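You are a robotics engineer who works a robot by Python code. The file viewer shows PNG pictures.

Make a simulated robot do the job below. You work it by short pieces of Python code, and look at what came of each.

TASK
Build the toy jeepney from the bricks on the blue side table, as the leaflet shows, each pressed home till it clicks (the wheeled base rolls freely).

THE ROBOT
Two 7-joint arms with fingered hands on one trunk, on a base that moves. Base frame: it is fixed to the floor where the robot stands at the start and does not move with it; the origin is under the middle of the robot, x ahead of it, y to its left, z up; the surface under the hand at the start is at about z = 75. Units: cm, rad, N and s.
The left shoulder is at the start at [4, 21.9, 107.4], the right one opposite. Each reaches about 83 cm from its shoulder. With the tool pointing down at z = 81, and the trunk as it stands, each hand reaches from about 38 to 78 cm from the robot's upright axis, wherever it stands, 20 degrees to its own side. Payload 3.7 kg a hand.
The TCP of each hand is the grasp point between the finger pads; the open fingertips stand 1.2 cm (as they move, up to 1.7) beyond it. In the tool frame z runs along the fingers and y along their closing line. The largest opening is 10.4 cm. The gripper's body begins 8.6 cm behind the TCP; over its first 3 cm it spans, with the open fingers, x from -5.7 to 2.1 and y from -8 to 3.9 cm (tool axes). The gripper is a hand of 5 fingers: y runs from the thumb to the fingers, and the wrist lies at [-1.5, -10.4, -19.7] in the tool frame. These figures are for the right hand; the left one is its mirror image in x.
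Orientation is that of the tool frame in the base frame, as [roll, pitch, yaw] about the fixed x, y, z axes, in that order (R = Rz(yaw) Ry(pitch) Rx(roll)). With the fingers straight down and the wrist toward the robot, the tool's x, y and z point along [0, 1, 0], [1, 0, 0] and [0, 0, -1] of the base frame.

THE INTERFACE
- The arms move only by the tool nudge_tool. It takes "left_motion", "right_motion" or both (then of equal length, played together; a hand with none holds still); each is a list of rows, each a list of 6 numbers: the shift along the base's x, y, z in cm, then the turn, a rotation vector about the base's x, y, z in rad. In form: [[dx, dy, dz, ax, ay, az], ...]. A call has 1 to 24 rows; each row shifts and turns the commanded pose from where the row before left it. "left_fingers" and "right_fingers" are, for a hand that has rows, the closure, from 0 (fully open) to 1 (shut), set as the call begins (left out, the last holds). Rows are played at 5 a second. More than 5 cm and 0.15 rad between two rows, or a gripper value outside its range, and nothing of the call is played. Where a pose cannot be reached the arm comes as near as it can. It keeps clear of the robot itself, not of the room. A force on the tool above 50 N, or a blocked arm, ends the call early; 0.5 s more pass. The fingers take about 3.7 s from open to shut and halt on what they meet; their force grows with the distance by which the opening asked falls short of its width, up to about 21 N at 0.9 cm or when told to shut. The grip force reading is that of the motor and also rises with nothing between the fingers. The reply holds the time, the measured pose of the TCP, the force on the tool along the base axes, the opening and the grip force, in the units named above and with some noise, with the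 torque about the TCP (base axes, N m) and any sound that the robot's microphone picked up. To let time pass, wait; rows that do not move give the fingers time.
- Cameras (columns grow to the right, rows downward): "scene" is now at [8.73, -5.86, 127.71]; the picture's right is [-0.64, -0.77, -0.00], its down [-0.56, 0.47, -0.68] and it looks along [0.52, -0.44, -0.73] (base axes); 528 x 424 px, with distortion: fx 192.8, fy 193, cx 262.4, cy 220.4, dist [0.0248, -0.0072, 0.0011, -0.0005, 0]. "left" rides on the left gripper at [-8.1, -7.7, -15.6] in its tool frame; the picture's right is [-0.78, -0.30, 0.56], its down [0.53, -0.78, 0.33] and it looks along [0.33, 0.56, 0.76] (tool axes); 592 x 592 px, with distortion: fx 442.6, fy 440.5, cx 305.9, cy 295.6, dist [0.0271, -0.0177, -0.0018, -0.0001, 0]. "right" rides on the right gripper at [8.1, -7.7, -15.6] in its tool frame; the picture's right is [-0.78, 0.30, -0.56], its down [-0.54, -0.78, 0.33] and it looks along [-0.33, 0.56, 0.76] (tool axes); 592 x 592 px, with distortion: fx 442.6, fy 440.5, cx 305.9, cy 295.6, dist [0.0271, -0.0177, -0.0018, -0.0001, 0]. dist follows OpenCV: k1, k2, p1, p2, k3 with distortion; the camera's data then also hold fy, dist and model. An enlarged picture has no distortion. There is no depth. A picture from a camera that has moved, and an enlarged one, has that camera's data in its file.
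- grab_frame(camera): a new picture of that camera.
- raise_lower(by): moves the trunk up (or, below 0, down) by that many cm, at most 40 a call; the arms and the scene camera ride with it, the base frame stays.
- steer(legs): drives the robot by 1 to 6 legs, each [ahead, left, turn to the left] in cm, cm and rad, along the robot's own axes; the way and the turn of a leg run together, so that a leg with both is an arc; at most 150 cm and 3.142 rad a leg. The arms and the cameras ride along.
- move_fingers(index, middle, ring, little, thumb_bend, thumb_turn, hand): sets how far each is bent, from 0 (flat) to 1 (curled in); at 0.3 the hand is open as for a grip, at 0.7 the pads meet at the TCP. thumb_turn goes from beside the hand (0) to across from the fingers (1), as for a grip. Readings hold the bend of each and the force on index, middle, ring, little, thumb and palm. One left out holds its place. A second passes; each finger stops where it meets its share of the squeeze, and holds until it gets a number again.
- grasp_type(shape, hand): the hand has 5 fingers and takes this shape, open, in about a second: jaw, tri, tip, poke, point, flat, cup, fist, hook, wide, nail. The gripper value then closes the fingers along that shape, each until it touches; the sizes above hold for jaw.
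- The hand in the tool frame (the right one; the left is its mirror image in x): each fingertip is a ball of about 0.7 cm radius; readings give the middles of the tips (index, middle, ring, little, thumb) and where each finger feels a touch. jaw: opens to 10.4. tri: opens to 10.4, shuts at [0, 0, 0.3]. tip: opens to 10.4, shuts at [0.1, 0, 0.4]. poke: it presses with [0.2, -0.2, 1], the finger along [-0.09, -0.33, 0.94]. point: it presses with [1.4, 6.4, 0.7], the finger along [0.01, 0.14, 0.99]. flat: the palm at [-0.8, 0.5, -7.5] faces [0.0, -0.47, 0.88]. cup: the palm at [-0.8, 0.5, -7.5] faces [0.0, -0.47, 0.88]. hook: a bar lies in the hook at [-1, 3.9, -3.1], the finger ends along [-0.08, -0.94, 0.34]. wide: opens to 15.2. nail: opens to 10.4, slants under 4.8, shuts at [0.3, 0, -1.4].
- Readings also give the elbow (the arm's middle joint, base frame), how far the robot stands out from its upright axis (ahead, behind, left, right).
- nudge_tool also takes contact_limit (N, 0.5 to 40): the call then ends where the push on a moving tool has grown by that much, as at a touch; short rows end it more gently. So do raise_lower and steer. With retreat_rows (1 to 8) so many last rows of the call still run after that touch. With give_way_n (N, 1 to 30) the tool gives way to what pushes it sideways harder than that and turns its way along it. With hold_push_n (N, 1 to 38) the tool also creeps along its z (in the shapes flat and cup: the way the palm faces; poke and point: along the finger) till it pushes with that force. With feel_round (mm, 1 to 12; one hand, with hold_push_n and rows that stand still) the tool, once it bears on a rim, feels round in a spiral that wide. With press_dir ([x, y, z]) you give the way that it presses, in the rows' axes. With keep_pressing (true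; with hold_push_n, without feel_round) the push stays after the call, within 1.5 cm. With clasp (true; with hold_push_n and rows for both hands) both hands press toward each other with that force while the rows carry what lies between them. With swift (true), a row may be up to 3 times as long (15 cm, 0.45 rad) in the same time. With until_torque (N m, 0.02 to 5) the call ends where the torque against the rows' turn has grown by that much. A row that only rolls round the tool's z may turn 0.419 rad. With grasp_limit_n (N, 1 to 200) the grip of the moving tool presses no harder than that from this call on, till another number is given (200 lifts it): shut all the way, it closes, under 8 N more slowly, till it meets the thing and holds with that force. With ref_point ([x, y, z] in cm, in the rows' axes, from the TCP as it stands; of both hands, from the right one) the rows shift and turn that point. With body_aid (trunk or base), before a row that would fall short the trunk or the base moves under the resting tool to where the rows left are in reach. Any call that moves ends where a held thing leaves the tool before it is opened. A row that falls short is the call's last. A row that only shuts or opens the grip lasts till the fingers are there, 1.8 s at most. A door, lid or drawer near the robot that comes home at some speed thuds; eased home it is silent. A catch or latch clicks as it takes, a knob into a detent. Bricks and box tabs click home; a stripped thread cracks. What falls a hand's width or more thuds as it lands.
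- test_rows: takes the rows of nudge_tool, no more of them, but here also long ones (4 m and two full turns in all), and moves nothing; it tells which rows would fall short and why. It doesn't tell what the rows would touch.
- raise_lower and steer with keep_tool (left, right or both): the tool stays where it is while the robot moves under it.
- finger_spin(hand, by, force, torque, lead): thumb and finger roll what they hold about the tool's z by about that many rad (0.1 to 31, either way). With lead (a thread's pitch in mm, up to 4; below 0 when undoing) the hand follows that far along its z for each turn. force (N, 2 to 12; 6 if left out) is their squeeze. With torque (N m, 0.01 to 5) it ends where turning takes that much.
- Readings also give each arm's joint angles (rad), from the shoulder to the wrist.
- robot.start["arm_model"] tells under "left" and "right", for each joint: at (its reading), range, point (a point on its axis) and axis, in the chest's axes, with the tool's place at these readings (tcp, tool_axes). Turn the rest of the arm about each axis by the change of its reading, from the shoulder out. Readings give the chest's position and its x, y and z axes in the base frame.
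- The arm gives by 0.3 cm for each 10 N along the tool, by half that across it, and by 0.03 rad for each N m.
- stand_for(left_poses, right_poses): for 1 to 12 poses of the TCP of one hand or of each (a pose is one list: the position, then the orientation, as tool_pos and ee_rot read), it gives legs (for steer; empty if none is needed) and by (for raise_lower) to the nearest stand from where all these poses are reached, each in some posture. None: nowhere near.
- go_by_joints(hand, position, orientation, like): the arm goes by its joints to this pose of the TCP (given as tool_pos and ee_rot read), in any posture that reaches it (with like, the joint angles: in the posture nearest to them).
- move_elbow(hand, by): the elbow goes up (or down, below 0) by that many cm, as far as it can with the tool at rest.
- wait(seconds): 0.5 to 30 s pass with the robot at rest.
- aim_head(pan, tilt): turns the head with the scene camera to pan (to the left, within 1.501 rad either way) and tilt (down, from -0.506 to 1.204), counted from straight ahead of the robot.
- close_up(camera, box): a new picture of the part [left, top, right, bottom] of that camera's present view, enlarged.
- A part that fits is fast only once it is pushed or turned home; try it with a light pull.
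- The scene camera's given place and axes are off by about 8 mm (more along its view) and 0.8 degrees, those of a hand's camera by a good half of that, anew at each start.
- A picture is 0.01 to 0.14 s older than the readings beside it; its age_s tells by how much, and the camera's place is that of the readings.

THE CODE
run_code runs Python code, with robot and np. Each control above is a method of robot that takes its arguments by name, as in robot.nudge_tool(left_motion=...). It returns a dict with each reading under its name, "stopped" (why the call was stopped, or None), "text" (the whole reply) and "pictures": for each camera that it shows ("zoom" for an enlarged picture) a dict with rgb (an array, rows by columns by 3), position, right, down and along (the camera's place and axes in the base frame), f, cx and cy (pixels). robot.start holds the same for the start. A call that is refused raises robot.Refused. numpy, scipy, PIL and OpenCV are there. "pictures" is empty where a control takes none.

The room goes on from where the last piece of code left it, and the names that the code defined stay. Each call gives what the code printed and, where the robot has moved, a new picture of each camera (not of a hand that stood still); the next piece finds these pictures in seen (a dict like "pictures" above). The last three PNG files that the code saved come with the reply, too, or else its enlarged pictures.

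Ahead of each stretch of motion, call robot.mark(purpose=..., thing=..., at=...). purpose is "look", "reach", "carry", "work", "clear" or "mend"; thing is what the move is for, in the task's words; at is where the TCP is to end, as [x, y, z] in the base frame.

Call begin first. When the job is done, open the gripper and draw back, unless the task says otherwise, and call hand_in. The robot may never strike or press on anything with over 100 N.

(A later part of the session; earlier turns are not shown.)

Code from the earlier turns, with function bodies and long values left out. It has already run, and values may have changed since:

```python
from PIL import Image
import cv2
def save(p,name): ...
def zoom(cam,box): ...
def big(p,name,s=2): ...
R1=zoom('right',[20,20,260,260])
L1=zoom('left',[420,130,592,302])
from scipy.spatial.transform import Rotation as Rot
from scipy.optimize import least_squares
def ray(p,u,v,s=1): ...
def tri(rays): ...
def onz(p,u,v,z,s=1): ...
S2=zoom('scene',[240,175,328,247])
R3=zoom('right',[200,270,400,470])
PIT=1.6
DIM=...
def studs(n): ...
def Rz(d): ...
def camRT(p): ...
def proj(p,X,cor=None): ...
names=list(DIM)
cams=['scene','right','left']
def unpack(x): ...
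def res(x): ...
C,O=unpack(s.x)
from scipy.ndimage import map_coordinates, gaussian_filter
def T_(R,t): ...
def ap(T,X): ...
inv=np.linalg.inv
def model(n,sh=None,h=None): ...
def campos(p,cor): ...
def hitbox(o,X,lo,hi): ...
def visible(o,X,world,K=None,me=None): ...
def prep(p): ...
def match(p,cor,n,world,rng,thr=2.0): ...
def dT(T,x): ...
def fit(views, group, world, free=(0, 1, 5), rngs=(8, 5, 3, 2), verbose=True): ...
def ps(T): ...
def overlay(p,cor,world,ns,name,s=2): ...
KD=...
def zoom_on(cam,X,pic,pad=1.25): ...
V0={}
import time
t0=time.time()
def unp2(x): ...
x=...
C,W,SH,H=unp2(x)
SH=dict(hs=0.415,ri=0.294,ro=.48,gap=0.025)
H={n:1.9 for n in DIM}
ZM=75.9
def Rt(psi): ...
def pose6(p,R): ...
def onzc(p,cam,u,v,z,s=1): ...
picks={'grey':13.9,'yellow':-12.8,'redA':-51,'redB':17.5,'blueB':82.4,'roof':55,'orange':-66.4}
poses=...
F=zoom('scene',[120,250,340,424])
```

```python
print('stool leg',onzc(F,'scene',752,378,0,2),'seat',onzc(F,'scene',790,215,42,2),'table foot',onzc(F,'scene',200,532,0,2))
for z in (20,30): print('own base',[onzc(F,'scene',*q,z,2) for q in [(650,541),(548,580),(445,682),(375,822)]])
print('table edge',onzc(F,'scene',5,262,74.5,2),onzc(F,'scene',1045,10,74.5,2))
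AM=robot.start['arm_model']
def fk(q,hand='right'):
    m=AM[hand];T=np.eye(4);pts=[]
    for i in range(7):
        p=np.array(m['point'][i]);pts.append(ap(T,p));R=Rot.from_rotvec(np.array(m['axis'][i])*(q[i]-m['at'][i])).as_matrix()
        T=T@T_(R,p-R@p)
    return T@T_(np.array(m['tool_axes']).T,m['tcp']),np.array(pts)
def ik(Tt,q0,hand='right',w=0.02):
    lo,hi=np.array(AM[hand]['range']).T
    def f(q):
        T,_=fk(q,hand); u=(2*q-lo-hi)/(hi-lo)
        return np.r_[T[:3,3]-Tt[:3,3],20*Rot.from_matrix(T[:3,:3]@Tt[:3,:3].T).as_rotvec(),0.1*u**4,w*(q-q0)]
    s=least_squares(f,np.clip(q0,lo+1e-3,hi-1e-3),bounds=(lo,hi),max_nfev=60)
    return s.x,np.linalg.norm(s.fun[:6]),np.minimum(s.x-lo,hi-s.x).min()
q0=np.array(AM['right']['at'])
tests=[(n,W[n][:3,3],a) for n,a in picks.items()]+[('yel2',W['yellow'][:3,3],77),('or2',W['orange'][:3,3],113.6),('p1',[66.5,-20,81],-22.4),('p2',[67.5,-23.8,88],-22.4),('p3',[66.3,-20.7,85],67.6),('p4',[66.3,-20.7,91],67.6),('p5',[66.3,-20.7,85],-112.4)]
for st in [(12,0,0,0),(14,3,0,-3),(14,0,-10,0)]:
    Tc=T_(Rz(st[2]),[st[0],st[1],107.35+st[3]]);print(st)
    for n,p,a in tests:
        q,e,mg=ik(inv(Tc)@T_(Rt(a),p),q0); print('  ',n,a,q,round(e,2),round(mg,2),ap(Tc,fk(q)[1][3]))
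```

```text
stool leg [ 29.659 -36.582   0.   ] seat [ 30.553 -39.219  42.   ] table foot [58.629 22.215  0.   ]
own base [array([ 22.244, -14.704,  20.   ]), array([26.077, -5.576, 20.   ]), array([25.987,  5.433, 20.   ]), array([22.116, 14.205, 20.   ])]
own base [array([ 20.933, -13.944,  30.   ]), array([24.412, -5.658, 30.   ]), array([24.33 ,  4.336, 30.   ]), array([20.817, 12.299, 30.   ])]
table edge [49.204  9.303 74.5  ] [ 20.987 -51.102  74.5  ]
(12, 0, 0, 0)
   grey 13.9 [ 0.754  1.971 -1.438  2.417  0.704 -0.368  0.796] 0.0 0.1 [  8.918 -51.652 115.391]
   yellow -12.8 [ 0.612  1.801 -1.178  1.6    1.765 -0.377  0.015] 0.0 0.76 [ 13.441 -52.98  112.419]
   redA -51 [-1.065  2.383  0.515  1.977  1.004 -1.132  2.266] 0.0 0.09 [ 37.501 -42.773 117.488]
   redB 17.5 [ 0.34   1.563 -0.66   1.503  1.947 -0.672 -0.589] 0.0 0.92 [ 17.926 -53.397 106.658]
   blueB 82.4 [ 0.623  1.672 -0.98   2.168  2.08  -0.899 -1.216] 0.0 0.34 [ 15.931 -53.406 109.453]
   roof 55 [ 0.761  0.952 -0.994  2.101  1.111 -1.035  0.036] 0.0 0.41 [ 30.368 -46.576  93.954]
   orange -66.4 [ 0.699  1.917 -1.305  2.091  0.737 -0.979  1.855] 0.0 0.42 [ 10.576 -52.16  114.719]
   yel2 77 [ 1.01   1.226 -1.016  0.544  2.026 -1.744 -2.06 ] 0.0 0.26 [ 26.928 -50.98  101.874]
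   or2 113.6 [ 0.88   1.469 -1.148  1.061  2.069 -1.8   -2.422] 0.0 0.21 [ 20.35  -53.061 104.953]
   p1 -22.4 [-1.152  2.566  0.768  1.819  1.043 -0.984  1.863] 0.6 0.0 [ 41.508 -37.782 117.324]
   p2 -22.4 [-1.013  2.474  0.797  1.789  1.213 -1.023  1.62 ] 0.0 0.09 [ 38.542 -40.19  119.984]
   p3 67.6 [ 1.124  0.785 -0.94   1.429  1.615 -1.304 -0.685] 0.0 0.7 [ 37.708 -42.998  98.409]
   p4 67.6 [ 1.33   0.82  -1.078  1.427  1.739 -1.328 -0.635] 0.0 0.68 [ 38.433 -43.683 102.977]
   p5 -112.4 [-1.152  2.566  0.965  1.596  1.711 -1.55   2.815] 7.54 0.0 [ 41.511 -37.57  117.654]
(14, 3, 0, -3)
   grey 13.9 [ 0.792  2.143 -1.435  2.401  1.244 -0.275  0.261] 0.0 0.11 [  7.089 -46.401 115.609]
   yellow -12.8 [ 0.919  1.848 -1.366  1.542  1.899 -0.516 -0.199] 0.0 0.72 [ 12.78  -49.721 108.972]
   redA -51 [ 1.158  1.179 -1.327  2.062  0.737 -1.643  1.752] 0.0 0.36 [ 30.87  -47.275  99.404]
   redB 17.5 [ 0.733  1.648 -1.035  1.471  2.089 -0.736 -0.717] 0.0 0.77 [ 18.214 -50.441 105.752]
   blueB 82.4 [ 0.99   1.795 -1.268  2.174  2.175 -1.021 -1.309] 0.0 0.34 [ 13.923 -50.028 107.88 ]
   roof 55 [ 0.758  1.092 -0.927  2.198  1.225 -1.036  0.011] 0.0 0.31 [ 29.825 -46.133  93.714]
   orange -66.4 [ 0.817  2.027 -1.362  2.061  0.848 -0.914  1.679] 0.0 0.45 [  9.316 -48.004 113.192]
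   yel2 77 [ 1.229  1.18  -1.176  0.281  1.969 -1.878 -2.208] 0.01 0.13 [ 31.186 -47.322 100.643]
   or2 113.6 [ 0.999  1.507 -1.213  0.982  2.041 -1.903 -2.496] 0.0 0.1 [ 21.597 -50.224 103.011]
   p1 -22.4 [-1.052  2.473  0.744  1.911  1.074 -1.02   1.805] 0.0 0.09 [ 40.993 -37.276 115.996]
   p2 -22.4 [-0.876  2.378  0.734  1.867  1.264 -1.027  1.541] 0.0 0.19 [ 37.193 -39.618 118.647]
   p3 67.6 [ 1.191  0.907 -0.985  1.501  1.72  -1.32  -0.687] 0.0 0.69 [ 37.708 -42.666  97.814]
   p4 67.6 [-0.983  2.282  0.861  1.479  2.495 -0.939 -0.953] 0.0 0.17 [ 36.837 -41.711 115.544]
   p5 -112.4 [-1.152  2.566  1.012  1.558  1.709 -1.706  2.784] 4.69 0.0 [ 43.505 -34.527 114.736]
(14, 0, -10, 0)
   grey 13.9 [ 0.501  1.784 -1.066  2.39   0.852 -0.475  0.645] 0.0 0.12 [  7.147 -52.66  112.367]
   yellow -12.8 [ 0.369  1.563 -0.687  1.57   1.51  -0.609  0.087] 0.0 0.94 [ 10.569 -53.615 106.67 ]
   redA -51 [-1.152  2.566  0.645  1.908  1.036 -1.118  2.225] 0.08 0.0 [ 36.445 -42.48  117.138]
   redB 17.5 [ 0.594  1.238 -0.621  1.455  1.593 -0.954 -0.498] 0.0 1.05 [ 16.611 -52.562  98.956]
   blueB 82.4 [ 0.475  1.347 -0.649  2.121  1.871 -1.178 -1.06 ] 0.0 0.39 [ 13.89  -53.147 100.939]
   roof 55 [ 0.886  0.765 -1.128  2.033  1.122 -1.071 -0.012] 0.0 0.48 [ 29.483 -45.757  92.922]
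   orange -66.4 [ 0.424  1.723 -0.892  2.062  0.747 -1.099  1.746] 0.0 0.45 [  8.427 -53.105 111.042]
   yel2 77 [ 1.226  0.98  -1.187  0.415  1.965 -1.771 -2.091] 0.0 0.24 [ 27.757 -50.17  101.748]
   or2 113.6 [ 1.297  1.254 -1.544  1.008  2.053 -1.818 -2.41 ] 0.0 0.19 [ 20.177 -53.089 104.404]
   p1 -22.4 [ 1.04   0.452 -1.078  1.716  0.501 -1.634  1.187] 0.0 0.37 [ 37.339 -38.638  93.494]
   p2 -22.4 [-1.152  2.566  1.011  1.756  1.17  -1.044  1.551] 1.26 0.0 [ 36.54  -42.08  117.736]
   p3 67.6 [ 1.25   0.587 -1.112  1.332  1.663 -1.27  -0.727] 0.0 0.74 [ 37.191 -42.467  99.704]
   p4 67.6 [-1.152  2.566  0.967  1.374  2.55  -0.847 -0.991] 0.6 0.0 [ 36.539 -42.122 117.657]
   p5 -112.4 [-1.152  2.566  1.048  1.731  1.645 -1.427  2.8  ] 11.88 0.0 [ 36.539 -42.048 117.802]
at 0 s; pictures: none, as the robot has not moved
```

```python
LOG=[]
def st(r,h='right',show=True):
    global last
    last=r; LOG.append({k:v for k,v in r.items() if k!='pictures'})
    if show:
        print('t',r['clock'],'stop',r['stopped'],'pos',r[h+'_tool_pos'],'rot',r[h+'_ee_rot'],'F',r[h+'_contact_force'],'M',r[h+'_moment'],'gap',r[h+'_finger_gap'],'grip',r[h+'_grip_force'],'ff',r[h+'_finger forces'])
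        ex={k:v for k,v in r.items() if k not in robot.start}
        if ex: print('   ',ex)
    return r
robot.mark(purpose='reach',thing='grey brick',at=[48.3,-38.9,103.1])
r=st(robot.steer(legs=[[13,3,0]]))
r=st(robot.grasp_type(shape='tri',hand='right'))
print(r['text'])
```

```text
t 1.9 stop None pos [48.33, -39.05, 103.15] rot [-3.14, -0.002, 1.568] F [-0.8, -0.8, 0.6] M [-0.02, 0.01, -0.01] gap 10.35 grip 0.1 ff [0.0, 0.1, 0.0, 0.1, 0.0, 0.1]
t 2.8 stop None pos [48.29, -39.08, 103.17] rot [-3.141, -0.002, 1.568] F [0.5, 0.3, 0.0] M [0.01, 0.05, -0.01] gap 10.21 grip 0.1 ff [0.0, 0.0, 0.0, 0.1, 0.0, 0.0]
clock: 2.8
left_tool_pos: [58.94, -2.93, 109.96]
left_ee_rot: [-3.14, -0.001, 1.568]
left_contact_force: [-0.2, 0.3, -0.6]
left_moment: [0.03, 0.0, -0.02]
left_finger_gap: 10.35
left_grip_force: 0.1
left_shape: jaw
left_bend: [0.3, 0.3, 0.3, 0.3, 0.3, 0.97]
left_finger forces: [0.1, 0.0, 0.0, 0.0, 0.0, 0.0]
left_fingertips: [[-0.57, 5.79, 0.31], [1.13, 5.87, 0.38], [2.8, 6.01, 0.0], [4.26, 5.79, -1.92], [-0.05, -5.84, 0.14]]
left_joint angles: [2.107, 0.136, -1.466, 1.546, -1.681, 1.658, -1.744]
left_elbow: [44.12, 27.21, 123.7]
right_tool_pos: [48.29, -39.08, 103.17]
right_ee_rot: [-3.141, -0.002, 1.568]
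right_contact_force: [0.5, 0.3, 0.0]
right_moment: [0.01, 0.05, -0.01]
right_finger_gap: 10.21
right_grip_force: 0.1
right_shape: tri
right_bend: [0.31, 0.3, 0.92, 0.92, 0.3, 0.97]
right_finger forces: [0.0, 0.0, 0.0, 0.1, 0.0, 0.0]
right_fingertips: [[0.85, 5.79, 0.27], [-0.89, 5.94, 0.37], [-2.6, -0.84, -4.91], [-3.73, -0.96, -5.56], [-0.03, -5.95, 0.22]]
right_joint angles: [0.668, 2.077, -0.394, 2.112, 1.871, -1.025, 0.347]
right_elbow: [9.69, -47.12, 119.91]
trunk travel left (down, up): [-31.1, 16.0]
robot x, y, heading: [13.19, 3.1, -0.004]
stands out: [53.4, 39.4, 29.8, 57.6]
chest position: [13.21, 2.71, 107.32]
chest axes: [[1.0, -0.002, -0.0005], [0.002, 1.0, 0.0021], [0.0005, -0.0021, 1.0]]
head pan, tilt: [-0.698, 0.817]
at 3 s; pictures: scene, right, left
```

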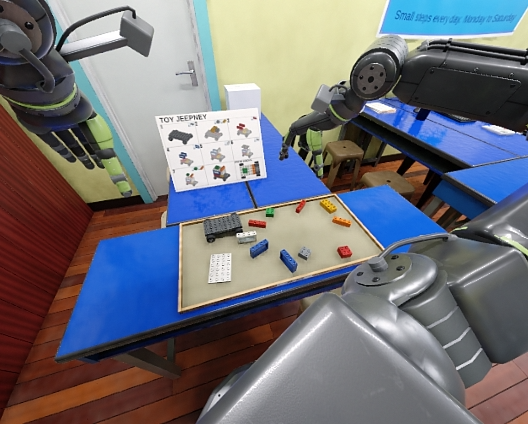

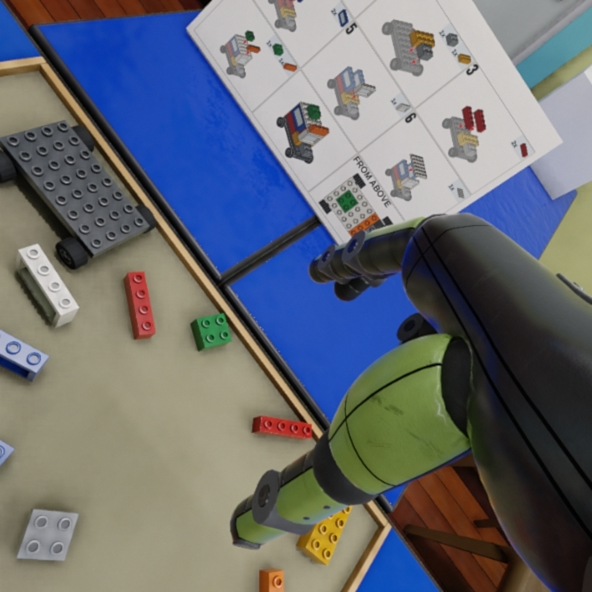

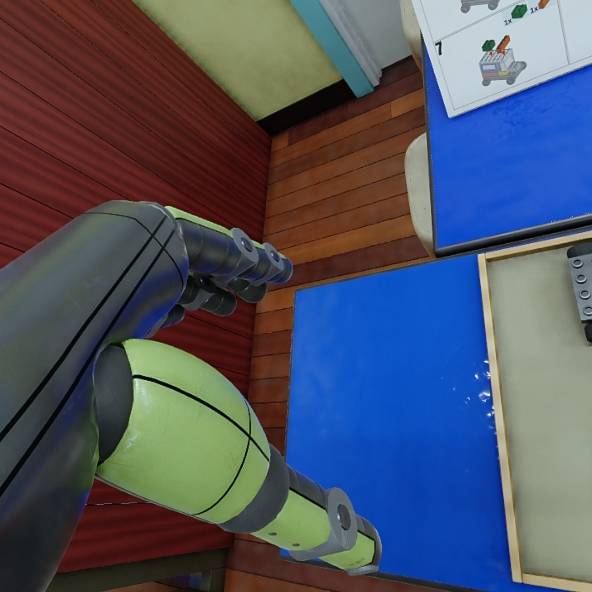

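```python
def corT(c): return T_(Rot.from_rotvec(c[3:]).as_matrix(),c[:3])
def Tcor(T): return np.r_[T[:3,3],Rot.from_matrix(T[:3,:3]).as_rotvec()]
def camT(p):
    R,t=camRT(p); return T_(Rot.from_matrix(R).as_matrix(),t)
def toolT(r,h='right'): return T_(Rot.from_euler('xyz',r[h+'_ee_rot']).as_matrix(),r[h+'_tool_pos'])
def locate(pics,cor0,world,rngs=(16,10,5,3,2)):
    cor=cor0.copy()
    for k,rng in enumerate(rngs):
        M=[]
        for n,p in pics.items():
            i,q,nr=match(p,cor,n,world,rng)
            if len(i): M.append((p,ap(world[n],model(n)[0][i]),q,nr))
        c1=cor.copy(); w=30 if k==0 else 0.1
        f=lambda c: np.concatenate([((proj(p,X,c)-q)*nr).sum(1) for p,X,q,nr in M]+[w*(c-c1)*[1,1,1,1,1,30]])
        s=least_squares(f,cor,loss='cauchy',f_scale=max(.5,rng/4),x_scale=[1,1,1,.02,.02,.02]); cor=s.x
    print('locate',cor,len(s.fun),round(float(np.median(np.abs(s.fun))),2))
    return cor,inv(s.jac.T@s.jac)*4
CAL=[]
def addcal(pics,cam='right'):
    cor,cov=locate(pics,C[cam],W); p=list(pics.values())[0]; CAL.append((camT(p),camT(p)@corT(cor),cov)); return cor
addcal({n:p for (c,n),p in V0.items() if c=='right'})
def zooms(cam,ns,world=None):
    world=world or W
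    pic=robot.grab_frame(camera=cam)['pictures'][cam]
    return {n:zoom_on(cam,ap(world[n],model(n)[0]),pic) for n in ns}
P1=zooms('right',['base','white','redA','green','redB','grey'])
for p in P1.values(): print(p['position'],p['along'])
addcal(P1)
print(inv(toolT(last))@camT(P1['base'])); print(inv(toolT(robot.start))@camT(R1))
from scipy.spatial.transform import Slerp
def path(T0,T1,via=(),v=4.0,w=0.13,rot=(0,1),nmin=2):
    # Bezier through control points, eased; the turn is spread over the part rot of the way
    cp=np.array([T0[:3,3],*via,T1[:3,3]],float); from scipy.special import comb
    n=len(cp)-1; tt=np.linspace(0,1,400); B=sum(comb(n,i)*(tt**i*(1-tt)**(n-i))[:,None]*cp[i] for i in range(n+1))
    L=np.r_[0,np.cumsum(np.linalg.norm(np.diff(B,axis=0),axis=1))]+1e-9*tt; rv=Rot.from_matrix(T1[:3,:3]@T0[:3,:3].T).as_rotvec()
    for N in range(nmin,49):
        u=(np.arange(N)+.5)/N; sp=np.minimum(1,np.minimum(u,1-u)*N/2.5); s=np.r_[0,np.cumsum(sp)]/sp.sum()
        Pp=np.c_[[np.interp(s*L[-1],L,B[:,k]) for k in range(3)]].T
        a=np.clip((s-rot[0])/(rot[1]-rot[0]),0,1)
        rows=np.c_[np.diff(Pp,axis=0),np.diff(a)[:,None]*rv]
        if np.linalg.norm(rows[:,:3],axis=1).max()<=v and np.linalg.norm(rows[:,3:],axis=1).max()<=w: break
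    return rows.tolist()
Tg=T_(Rt(13.9),W['grey'][:3,3]+[0,0,4.5])
rows=path(toolT(last),Tg,via=[Tg[:3,3]+[1,0,8]]); print(len(rows)); print(robot.test_rows(right_motion=rows)['text'])
```

```text
locate [ 0.133  0.026 -0.619  0.003  0.006 -0.004] 2472 0.32
[ 40.78 -30.84 118.72] [ 0.555 -0.333 -0.762]
[ 40.78 -30.84 118.72] [ 0.555 -0.333 -0.762]
[ 40.78 -30.84 118.72] [ 0.555 -0.333 -0.762]
[ 40.78 -30.84 118.72] [ 0.555 -0.333 -0.762]
[ 40.78 -30.84 118.72] [ 0.555 -0.333 -0.762]
[ 40.78 -30.84 118.72] [ 0.555 -0.333 -0.762]
locate [ 0.188  0.22  -0.672  0.002  0.006 -0.006] 1578 0.27
[[ -0.777  -0.534  -0.333   8.25 ]
 [  0.296  -0.776   0.557  -7.542]
 [ -0.556   0.334   0.761 -15.529]
 [  0.      0.      0.      1.   ]]
[[ -0.775  -0.536  -0.334   8.005]
 [  0.298  -0.776   0.556  -7.766]
 [ -0.557   0.332   0.762 -15.629]
 [  0.      0.      0.      1.   ]]
9
every row is in reach
right fingertips at the last pose, as now bent (base frame): [[44.7, -34.4, 82.1], [45.2, -36.1, 82.0], [39.1, -39.4, 87.4], [39.3, -40.5, 88.0], [33.6, -38.1, 82.2]]
at 3 s; pictures: scene, 052_zoom.png, 053_zoom.png, 054_zoom.png
```

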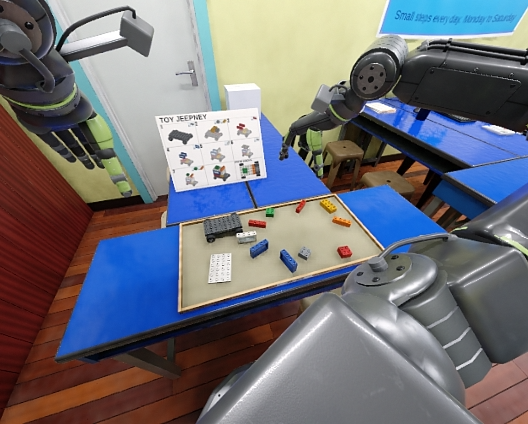

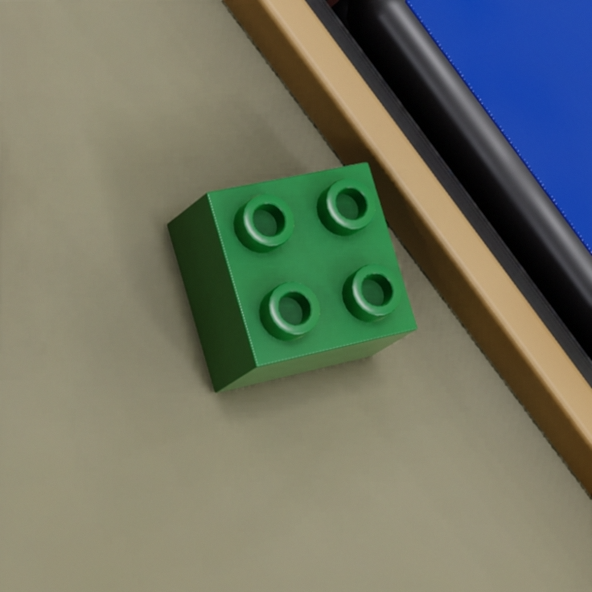

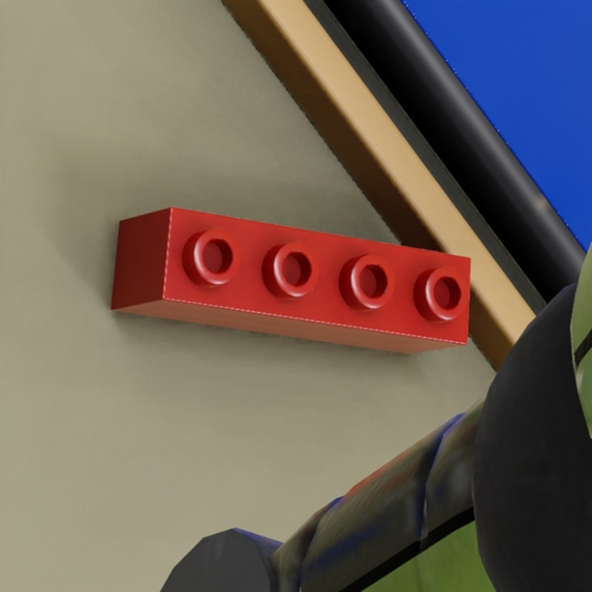

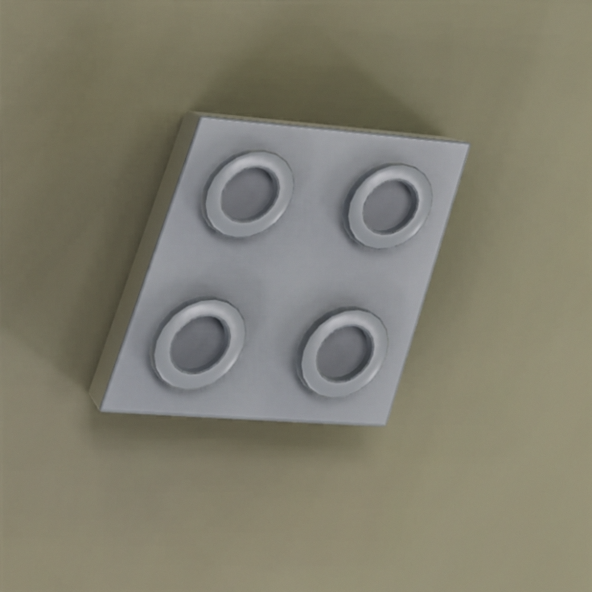

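```python
def clos(gap): return float(np.clip(1-gap/10.3,0,1))
robot.mark(purpose='reach',thing='grey brick',at=W['grey'][:3,3].tolist())
r=st(robot.nudge_tool(right_motion=rows,right_fingers=clos(5.4)))
print(r['right_fingertips'],r['right_joint angles'],r['chest position'],r['robot x, y, heading'],Tg[:3,3])
print(inv(toolT(r))@camT(r['pictures']['right']))
g=robot.grab_frame(camera='right'); print(g.keys(), g['text']); print(inv(toolT(r))@camT(g['pictures']['right']))
```

```text
t 5.7 stop None pos [39.29, -36.72, 82.69] rot [3.14, -0.002, 1.811] F [-1.3, 0.0, 0.2] M [0.02, 0.03, 0.0] gap 5.4 grip 0.1 ff [0.1, 0.0, 0.0, 0.0, 0.1, 0.0]
    {"right joints allow a turn about the tool's z of": [0.0, 0.0]}
[[0.98, 3.4, 0.39], [-0.96, 3.42, 0.44], [-2.47, -0.69, -5.51], [-3.58, -0.76, -6.13], [0.02, -3.46, 0.39]] [0.843, 2.159, -1.372, 2.424, 1.37, -0.361, 0.194] [13.25, 2.71, 107.27] [13.19, 3.1, -0.004] [ 39.287 -36.825  82.292]
Traceback (most recent call last):
  File "code13", line 6, in <module>
    print(inv(toolT(r))@camT(r['pictures']['right']))
                             ~~~~~~~~~~~~~^^^^^^^^^
KeyError: 'right'
at 6 s; pictures: scene, right
```

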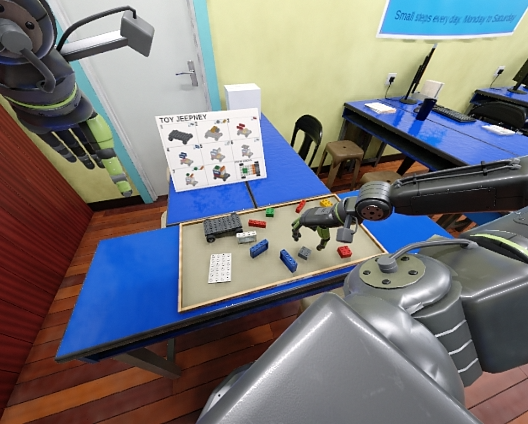

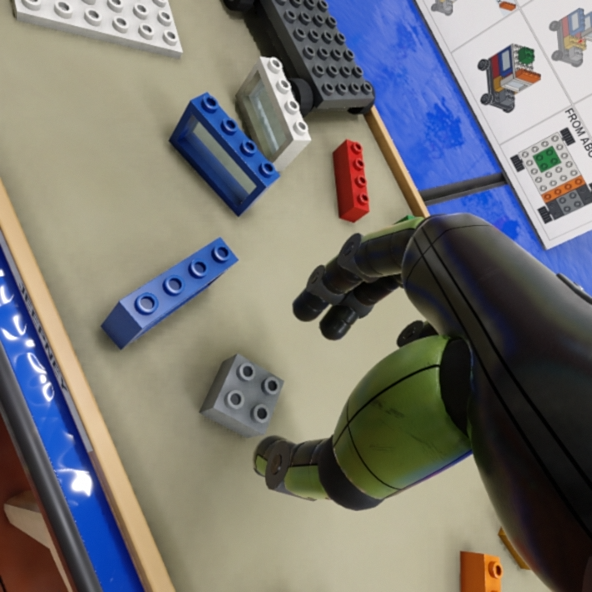

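```python
g=robot.grab_frame(camera='right'); print(g.keys(), g['text']); print(inv(toolT(r))@camT(g['pictures']['right']))
print(r['text'][-400:])
P2=zooms('right',['grey','blueB','blueA','redA','white'])
addcal(P2)
def solvecal(verbose=True):
    def f(x):
        G=T_(Rz(x[9]),x[6:9]); c0=T_(np.eye(3),[50,-35,77]); G=c0@G@inv(c0); rr=[]
        for Tr,Tf,cov in CAL:
            e=Tcor(inv(Tr)@G@Tf)-x[:6]; S=cov+np.diag([.03**2]*3+[.001**2]*3)
            rr.append(np.linalg.solve(np.linalg.cholesky(S),e))
        return np.r_[np.ravel(rr),x[:3]/[.35,.35,.6],x[3:6]/.006]
    s=least_squares(f,np.r_[C['right'],0,0,0,0],x_scale='jac')
    if verbose: print('cal',s.x,'\nsd',np.sqrt(np.diag(inv(s.jac.T@s.jac))),'rms',s.fun.std())
    return s.x
xc=solvecal()
overlay(P2['grey'],Tcor(inv(CAL[-1][0])@CAL[-1][1]),W,['grey'],'a.png',1)
```

```text
dict_keys(['stopped', 'text', 'taken', 'pictures']) taken
[[ -0.777  -0.535  -0.331   8.237]
 [  0.298  -0.777   0.555  -7.839]
 [ -0.554   0.332   0.763 -15.436]
 [  0.      0.      0.      1.   ]]
 2.424, 1.37, -0.361, 0.194]
right_elbow: [5.46, -46.66, 118.39]
right joints allow a turn about the tool's z of: [0.0, 0.0]
trunk travel left (down, up): [-31.1, 16.0]
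robot x, y, heading: [13.19, 3.1, -0.004]
stands out: [53.4, 39.4, 29.8, 56.0]
chest position: [13.25, 2.71, 107.27]
chest axes: [[1.0, -0.002, -0.0002], [0.002, 1.0, 0.0021], [0.0002, -0.0021, 1.0]]
head pan, tilt: [-0.698, 0.817]
locate [ 0.285  0.147 -0.59   0.005  0.006 -0.002] 944 0.37
cal [ 0.081  0.542 -0.642  0.006  0.004 -0.008 -0.351 -0.077 -0.2    0.253] 
sd [0.266 0.204 0.38  0.002 0.001 0.003 0.165 0.174 0.453 0.186] rms 1.2757495476071545
at 6 s; pictures: a.png
```

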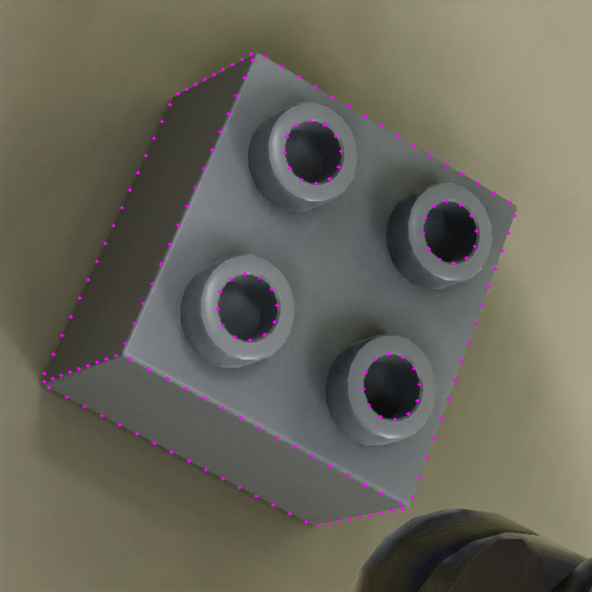

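```python
r=st(robot.wait(seconds=0.5)); print(r['right_fingertips'],r['right_joint angles'])
g=robot.grab_frame(camera='right')['pictures']['right']; print(inv(toolT(r))@camT(g),g['position'],P2['grey']['position'])
def tipsW(r): return ap(toolT(r),np.array(r['right_fingertips']))
def drawtips(im,p,cor,r,s=2,rad=0.7):
    o=campos(p,cor)
    for X in tipsW(r)[[0,1,4]]:
        d=(X-o)/np.linalg.norm(X-o); a=np.cross(d,[0,0,1]);a/=np.linalg.norm(a);b=np.cross(d,a)
        for u in proj(p,[X]+[X+rad*(a*np.cos(t)+b*np.sin(t)) for t in np.arange(24)*np.pi/12],cor):
            cv2.circle(im,tuple(int(round(c*8)) for c in ((u+.5)*s-.5)),10,(0,255,255),-1,cv2.LINE_AA,3)
    return im
Zf=zoom_on('right',tipsW(r)[[0,1,4]],g,1.45)
im=overlay(Zf,C['right'],W,[],None,2); Image.fromarray(drawtips(im,Zf,C['right'],r)).save('a.png')
```

```text
t 6.2 stop None pos [39.29, -36.72, 82.68] rot [3.14, -0.002, 1.811] F [0.2, -0.1, 0.5] M [0.01, 0.01, -0.01] gap 5.4 grip 0.0 ff [0.0, 0.1, 0.1, 0.0, 0.1, 0.0]
    {'left_mean force': [-0.21, 0.09, -0.09], 'right_mean force': [0.38, 0.08, 0.37]}
[[0.98, 3.4, 0.39], [-0.96, 3.42, 0.44], [-2.47, -0.69, -5.51], [-3.58, -0.76, -6.13], [0.02, -3.46, 0.39]] [0.843, 2.159, -1.372, 2.424, 1.37, -0.361, 0.194]
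[[ -0.777  -0.535  -0.331   8.237]
 [  0.299  -0.777   0.555  -7.839]
 [ -0.554   0.332   0.763 -15.446]
 [  0.      0.      0.      1.   ]] [ 29.7  -30.62  98.13] [ 29.7  -30.62  98.13]
at 6 s; pictures: scene, a.png
```

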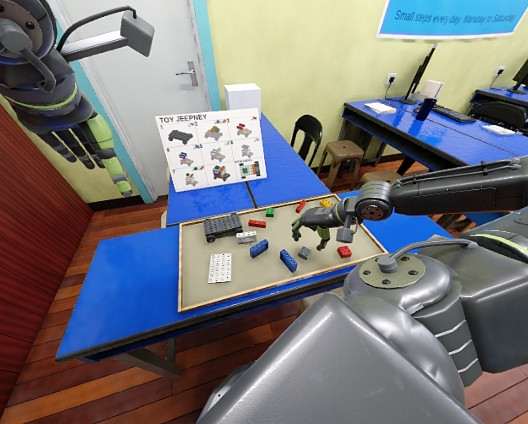

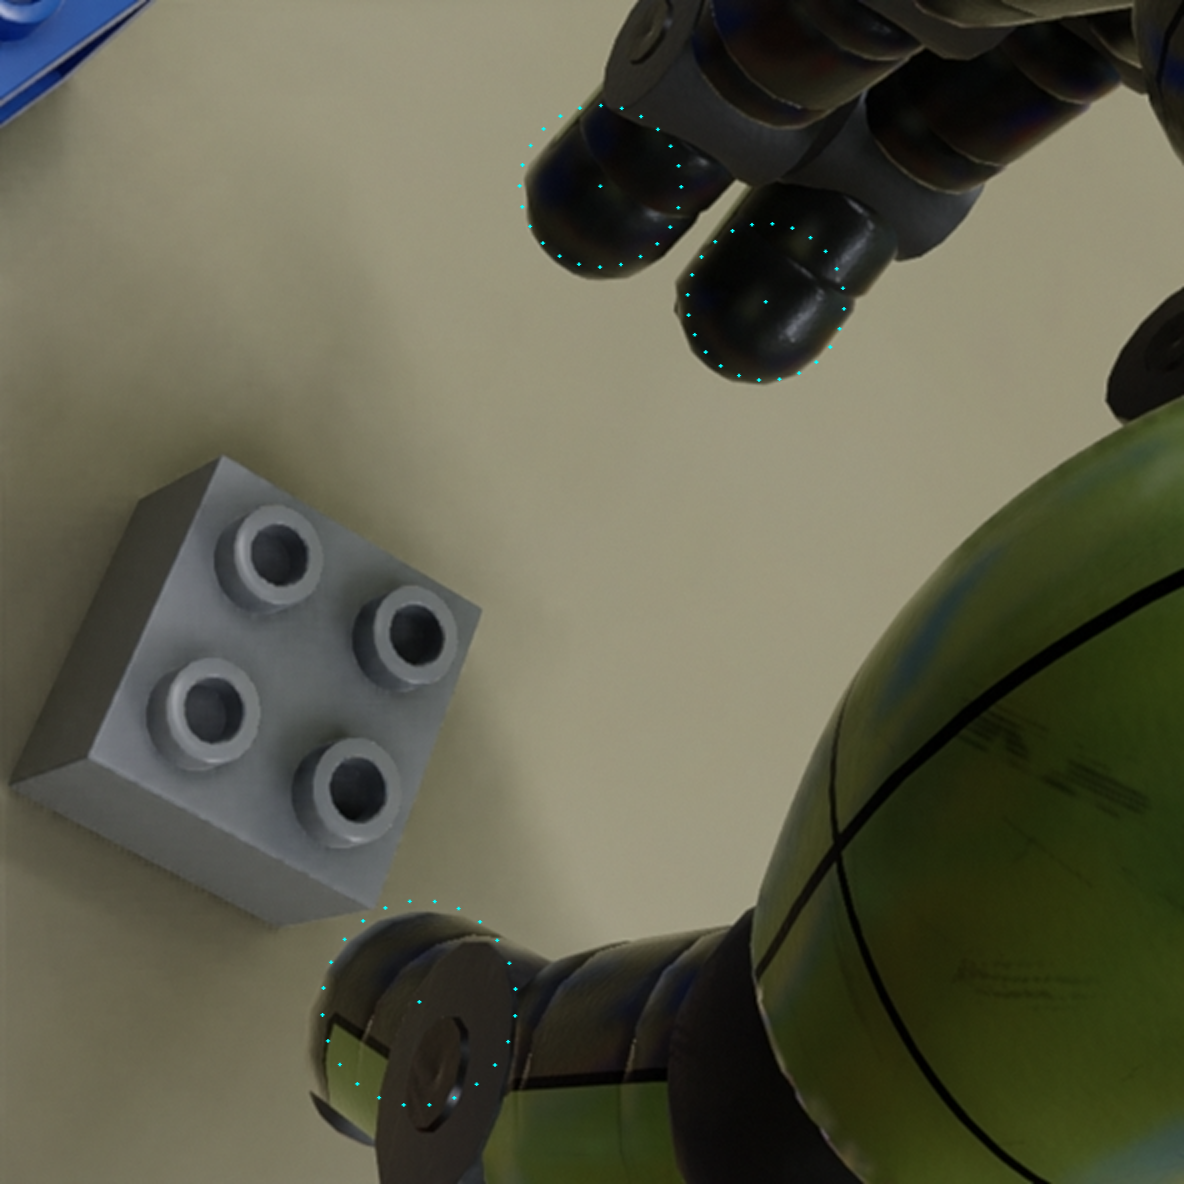

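```python
def fkW(r,h='right'):
    Tc=T_(np.array(r['chest axes']).T,r['chest position']); return Tc@fk(np.array(r[h+'_joint angles']),h)[0]
for rr in [robot.start]+LOG:
    print(rr['right_bend'],rr['right_tool_pos'],fkW(rr)[:3,3],Tcor(inv(fkW(rr))@toolT(rr)))
for rr,c in zip([robot.start,LOG[1],LOG[3]],CAL):
    print((inv(toolT(rr))@c[1])[:3,3],(inv(fkW(rr))@c[1])[:3,3],(inv(fkW(rr))@c[0])[:3,3])
print(np.sum(rows,0))
Image.new('RGB',(8,8)).save('a.png')
```

```text
[0.3, 0.3, 0.3, 0.3, 0.3, 0.97] [35.31, -41.89, 103.1] [ 35.206 -41.685 103.334] [-0.205  0.104  0.234 -0.     0.004  0.001]
[0.3, 0.3, 0.3, 0.3, 0.3, 0.97] [48.33, -39.05, 103.15] [ 48.246 -38.833 103.272] [-0.217  0.085  0.122 -0.     0.003  0.001]
[0.31, 0.3, 0.92, 0.92, 0.3, 0.97] [48.29, -39.08, 103.17] [ 48.227 -38.856 103.306] [-0.224  0.064  0.136  0.     0.003  0.001]
[0.49, 0.49, 0.95, 0.96, 0.49, 1.0] [39.29, -36.72, 82.69] [ 39.209 -36.531  82.687] [-0.203  0.033 -0.004 -0.001 -0.     0.   ]
[0.49, 0.49, 0.95, 0.96, 0.49, 1.0] [39.29, -36.72, 82.68] [ 39.209 -36.531  82.687] [-0.203  0.033  0.006 -0.001 -0.     0.   ]
[  8.095  -8.09  -16.166] [  7.845  -7.979 -15.958] [  7.756  -7.654 -15.421]
[  8.209  -8.031 -16.072] [  7.942  -7.959 -15.962] [  7.984  -7.47  -15.419]
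[  8.133  -8.195 -16.006] [  7.936  -8.168 -15.993] [  8.04   -7.811 -15.433]
[ -9.003   2.255 -20.878  -0.002  -0.001   0.245]
at 6 s; pictures: a.png
```

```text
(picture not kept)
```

```python
TN=T_(Rot.from_matrix((inv(toolT(r))@camT(g))[:3,:3]).as_matrix(),[8.1,-7.7,-15.6])
HE=[(toolT(rr),c[1],c[2]) for rr,c in zip([robot.start,LOG[1],LOG[3]],CAL)]
TIPO=[(np.array(r['right_fingertips'][k]),((np.array(q)+.5)/2-.5-[Zf['cx'],Zf['cy']])/Zf['f']) for k,q in ((0,(604,196)),(1,(761,302)),(4,(413,1013)))]
c0=T_(np.eye(3),[50,-35,77])
def solveHE(verbose=True):
    global TC,G
    def f(x):
        G=c0@T_(Rot.from_rotvec(x[9:12]).as_matrix(),x[6:9])@inv(c0); rr=[]
        for Tr,Tf,cov in HE:
            e=Tcor(inv(Tr@TN)@G@Tf)-x[:6]; S=cov+np.diag([.05**2]*3+[.0015**2]*3)
            rr+=list(np.linalg.solve(np.linalg.cholesky(S),e))
        for X,q in TIPO:
            Y=ap(inv(TN@corT(x[:6])),X); rr+=list((Y[:2]-q*Y[2])/0.06)
        return np.r_[rr,x[:3]/[.35,.35,.6],x[3:6]/.006]
    s=least_squares(f,np.r_[C['right'],np.zeros(6)],x_scale='jac'); x=s.x
    TC=TN@corT(x[:6]); G=c0@T_(Rot.from_rotvec(x[9:12]).as_matrix(),x[6:9])@inv(c0)
    if verbose: print('cal',x,'\nsd',np.sqrt(np.diag(inv(s.jac.T@s.jac))),'rms',round(s.fun.std(),2),'TC',TC[:3,3])
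solveHE()
def corR(p,r=None): return Tcor(inv(camT(p))@toolT(r or last)@TC)
print('grey true',ps(toolT(last)@TC@inv(HE[-1][1])@W['grey']), ps(G@W['grey']))
Image.new('RGB',(8,8)).save('a.png')
```

```text
cal [-0.148  0.095 -0.447  0.005  0.009  0.001  0.112  0.176 -0.212  0.002 -0.003 -0.004] 
sd [0.063 0.086 0.198 0.003 0.003 0.003 0.123 0.1   0.161 0.003 0.002 0.004] rms 0.73 TC [  8.313  -8.066 -15.828]
grey true [ 39.39  -36.672  77.64   -0.064  -0.109  13.698] [ 39.39  -36.609  77.547   0.074  -0.177  13.699]
at 6 s; pictures: a.png
```

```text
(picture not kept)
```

```python
def go(T1,via=(),fingers=None,v=4.0,w=0.13,rot=(0,1),nmin=2,extra=0,**kw):
    rows=path(toolT(last),T1,via,v,w,rot,nmin)+[[0.]*6]*extra
    if fingers is not None: kw['right_fingers']=fingers
    r=st(robot.nudge_tool(right_motion=rows,**kw)); e=toolT(r); print('   rows',len(rows),'err',e[:3,3]-T1[:3,3],Rot.from_matrix(e[:3,:3]@T1[:3,:3].T).as_rotvec(),'q',r['right_joint angles']); return r
Tg=T_(Rt(13.7),[39.39,-36.67,77.52])
go(T_(Rt(13.7),[39.39,-36.67,77.72]),v=1.8)
go(Tg,fingers=1.0,extra=6)
print(last['right_fingertips']); print(last['text'][-900:])
Ph=zooms('right',['grey'])['grey']
Wt={n:G@W[n] for n in W}
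w2=fit([(Ph,corR(Ph))],['grey'],Wt,free=range(6),rngs=(25,16,8,4,2))
print(ps(inv(toolT(last))@w2['grey']))
Image.fromarray(drawtips(overlay(Ph,corR(Ph),w2,['grey'],None,1),Ph,corR(Ph),last,1)).save('a.png')
```

```text
t 7.9 stop None pos [39.75, -36.56, 78.5] rot [3.113, 0.007, 1.819] F [0.9, -1.4, 22.9] M [-0.01, -0.71, -0.01] gap 5.45 grip 0.1 ff [1.7, 20.0, 0.0, 0.0, 0.0, 0.0]
    {'right_touch': [[0.8, 3.25, 0.92], [-1.04, 3.05, 0.94], None, None, None], "right joints allow a turn about the tool's z of": [0.349, 0.0]}
   rows 6 err [0.36 0.11 0.78] [ 0.    -0.029  0.009] q [0.956, 2.044, -1.595, 2.375, 0.997, -0.326, 0.429]
t 10.0 stop None pos [39.77, -36.59, 78.1] rot [3.113, 0.012, 1.812] F [4.3, 0.2, 33.1] M [-0.01, -1.06, 0.0] gap 3.96 grip 0.1 ff [0.5, 32.9, 0.0, 0.0, 0.1, 0.1]
    {'left_mean force': [-0.06, 0.07, -0.1], 'right_mean force': [4.79, -0.27, 34.14], 'right_touch': [[0.86, 3.26, 0.58], [-0.77, 3.1, 0.62], None, None, None], "right joints allow a turn about the tool's z of": [0.524, 0.0]}
   rows 8 err [0.38 0.08 0.58] [-0.005 -0.031  0.002] q [0.976, 2.037, -1.623, 2.375, 0.951, -0.333, 0.463]
[[0.87, 3.84, 0.38], [-0.95, 3.26, -0.16], [-2.47, -0.69, -5.51], [-3.58, -0.76, -6.13], [0.01, -1.55, 0.33]]
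tact_force: [4.3, 0.2, 33.1]
right_mean force: [4.79, -0.27, 34.14]
right_moment: [-0.01, -1.06, 0.0]
right_finger_gap: 3.96
right_grip_force: 0.1
right_shape: tri
right_bend: [0.46, 0.53, 0.95, 0.96, 0.65, 1.0]
right_finger forces: [0.5, 32.9, 0.0, 0.0, 0.1, 0.1]
right_fingertips: [[0.87, 3.84, 0.38], [-0.95, 3.26, -0.16], [-2.47, -0.69, -5.51], [-3.58, -0.76, -6.13], [0.01, -1.55, 0.33]]
right_touch: [[0.86, 3.26, 0.58], [-0.77, 3.1, 0.62], -, -, -]
right_joint angles: [0.976, 2.037, -1.623, 2.375, 0.951, -0.333, 0.463]
right_elbow: [6.82, -48.18, 114.03]
right joints allow a turn about the tool's z of: [0.524, 0.0]
trunk travel left (down, up): [-31.1, 16.0]
robot x, y, heading: [13.19, 3.1, -0.004]
stands out: [53.2, 39.5, 30.0, 57.2]
chest position: [12.98, 3.0, 107.46]
chest axes: [[1.0, -0.002, 0.0013], [0.002, 1.0, -0.0007], [-0.0013, 0.0007, 1.0]]
head pan, tilt: [-0.698, 0.817]
grey [ 38.531 -36.009  79.028  -0.209   4.953  15.837] n 32 med 0.58
[   0.849   -1.038   -0.969 -179.46    -6.566   87.917]
at 11 s; pictures: scene, right, a.png
```

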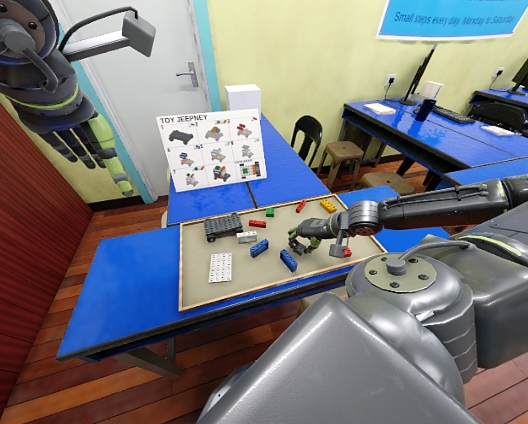

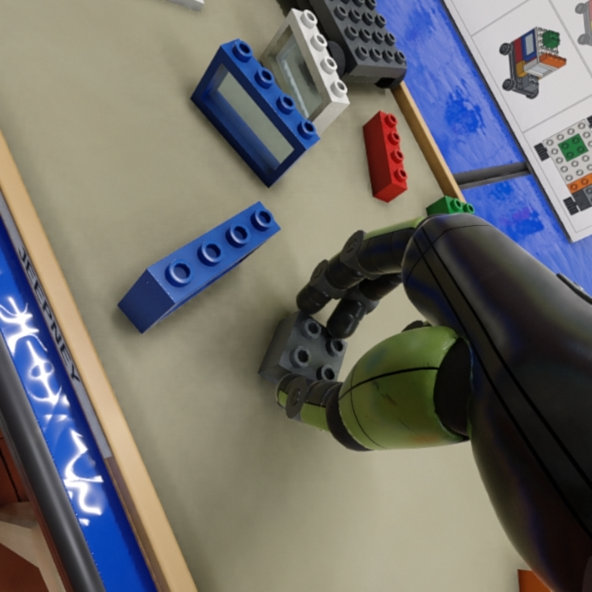

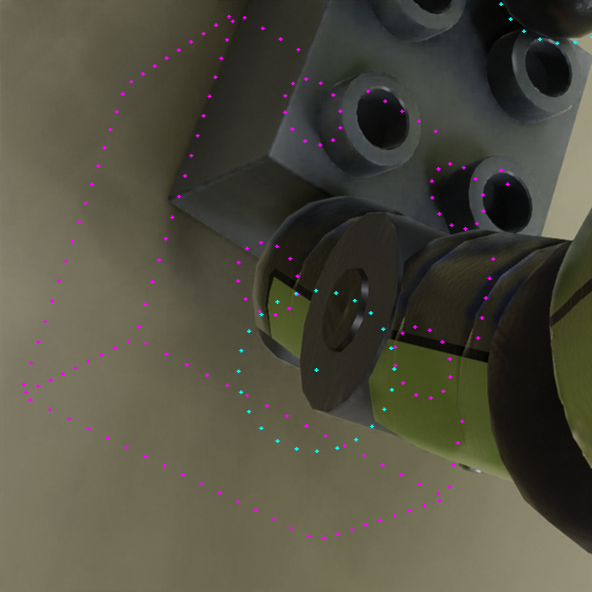

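```python
P3=zooms('right',['blueB','blueA','redA','white'])
p=P3['blueB']; print(corR(p)); cor=locate(P3,C['right'],W)
print('tool by picture',ps(G@camT(p)@corT(cor)@inv(TC)),ps(toolT(last)))
Wg=dict(W); Wg['grey']=dT(W['grey'],np.array([1.7,0.4,0,0,0,0]))
Ph=zoom('right',[230,260,390,420])
w2=fit([(Ph,cor)],['grey'],Wg,rngs=(25,16,8,4,2))
overlay(Ph,cor,w2,['grey'],'a.png',1)
big(zoom('scene',[270,205,358,276]),'b.png',2)
```

```text
[ 0.091  0.121 -0.445  0.005  0.006  0.001]
locate [ 0.253  0.119 -0.666  0.002  0.006 -0.006] 744 0.38
Traceback (most recent call last):
  File "code19", line 4, in <module>
    print('tool by picture',ps(G@camT(p)@corT(cor)@inv(TC)),ps(toolT(last)))
                                         ~~~~^^^^^
  File "code12", line 2, in corT
    def corT(c): return T_(Rot.from_rotvec(c[3:]).as_matrix(),c[:3])
                           ~~~~~~~~~~~~~~~^^^^^^^
ValueError: Expected `rot_vec` to have shape (3,) or (N, 3), got (0,)
at 11 s; pictures: 077_zoom.png, 078_zoom.png, 079_zoom.png
```

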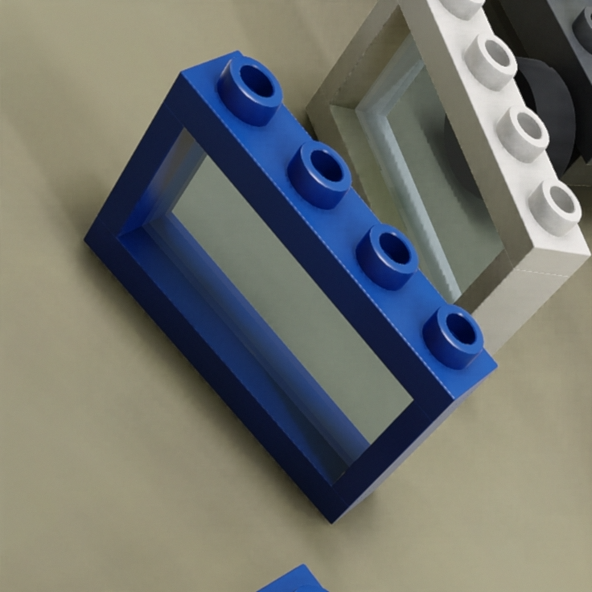

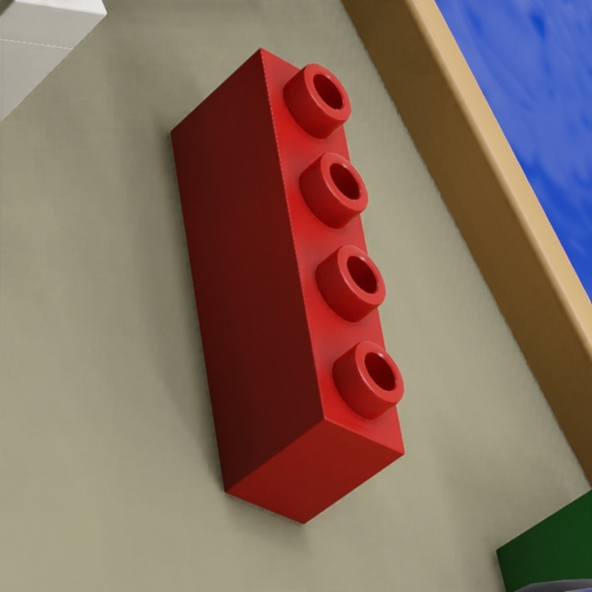

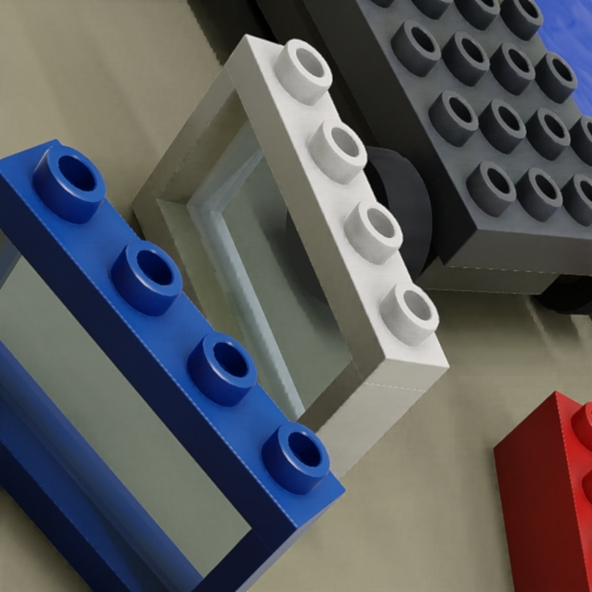

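```python
cor=cor[0]
print('tool by picture',ps(G@camT(p)@corT(cor)@inv(TC)),ps(toolT(last)))
Wg=dict(W); Wg['grey']=dT(W['grey'],np.array([1.7,0.4,0,0,0,0]))
Ph=zoom('right',[230,260,390,420])
w2=fit([(Ph,cor)],['grey'],Wg,rngs=(25,16,8,4,2))
overlay(Ph,cor,w2,['grey'],'a.png',1)
big(zoom('scene',[270,205,358,276]),'b.png',2)
```

```text
tool by picture [ 39.772 -36.486  78.11  178.473   0.868 103.825] [ 39.77  -36.59   78.1   178.362   0.688 103.82 ]
grey [ 40.929 -36.531  77.792   0.      0.     13.314] n 70 med 0.76
at 11 s; pictures: a.png, b.png
```

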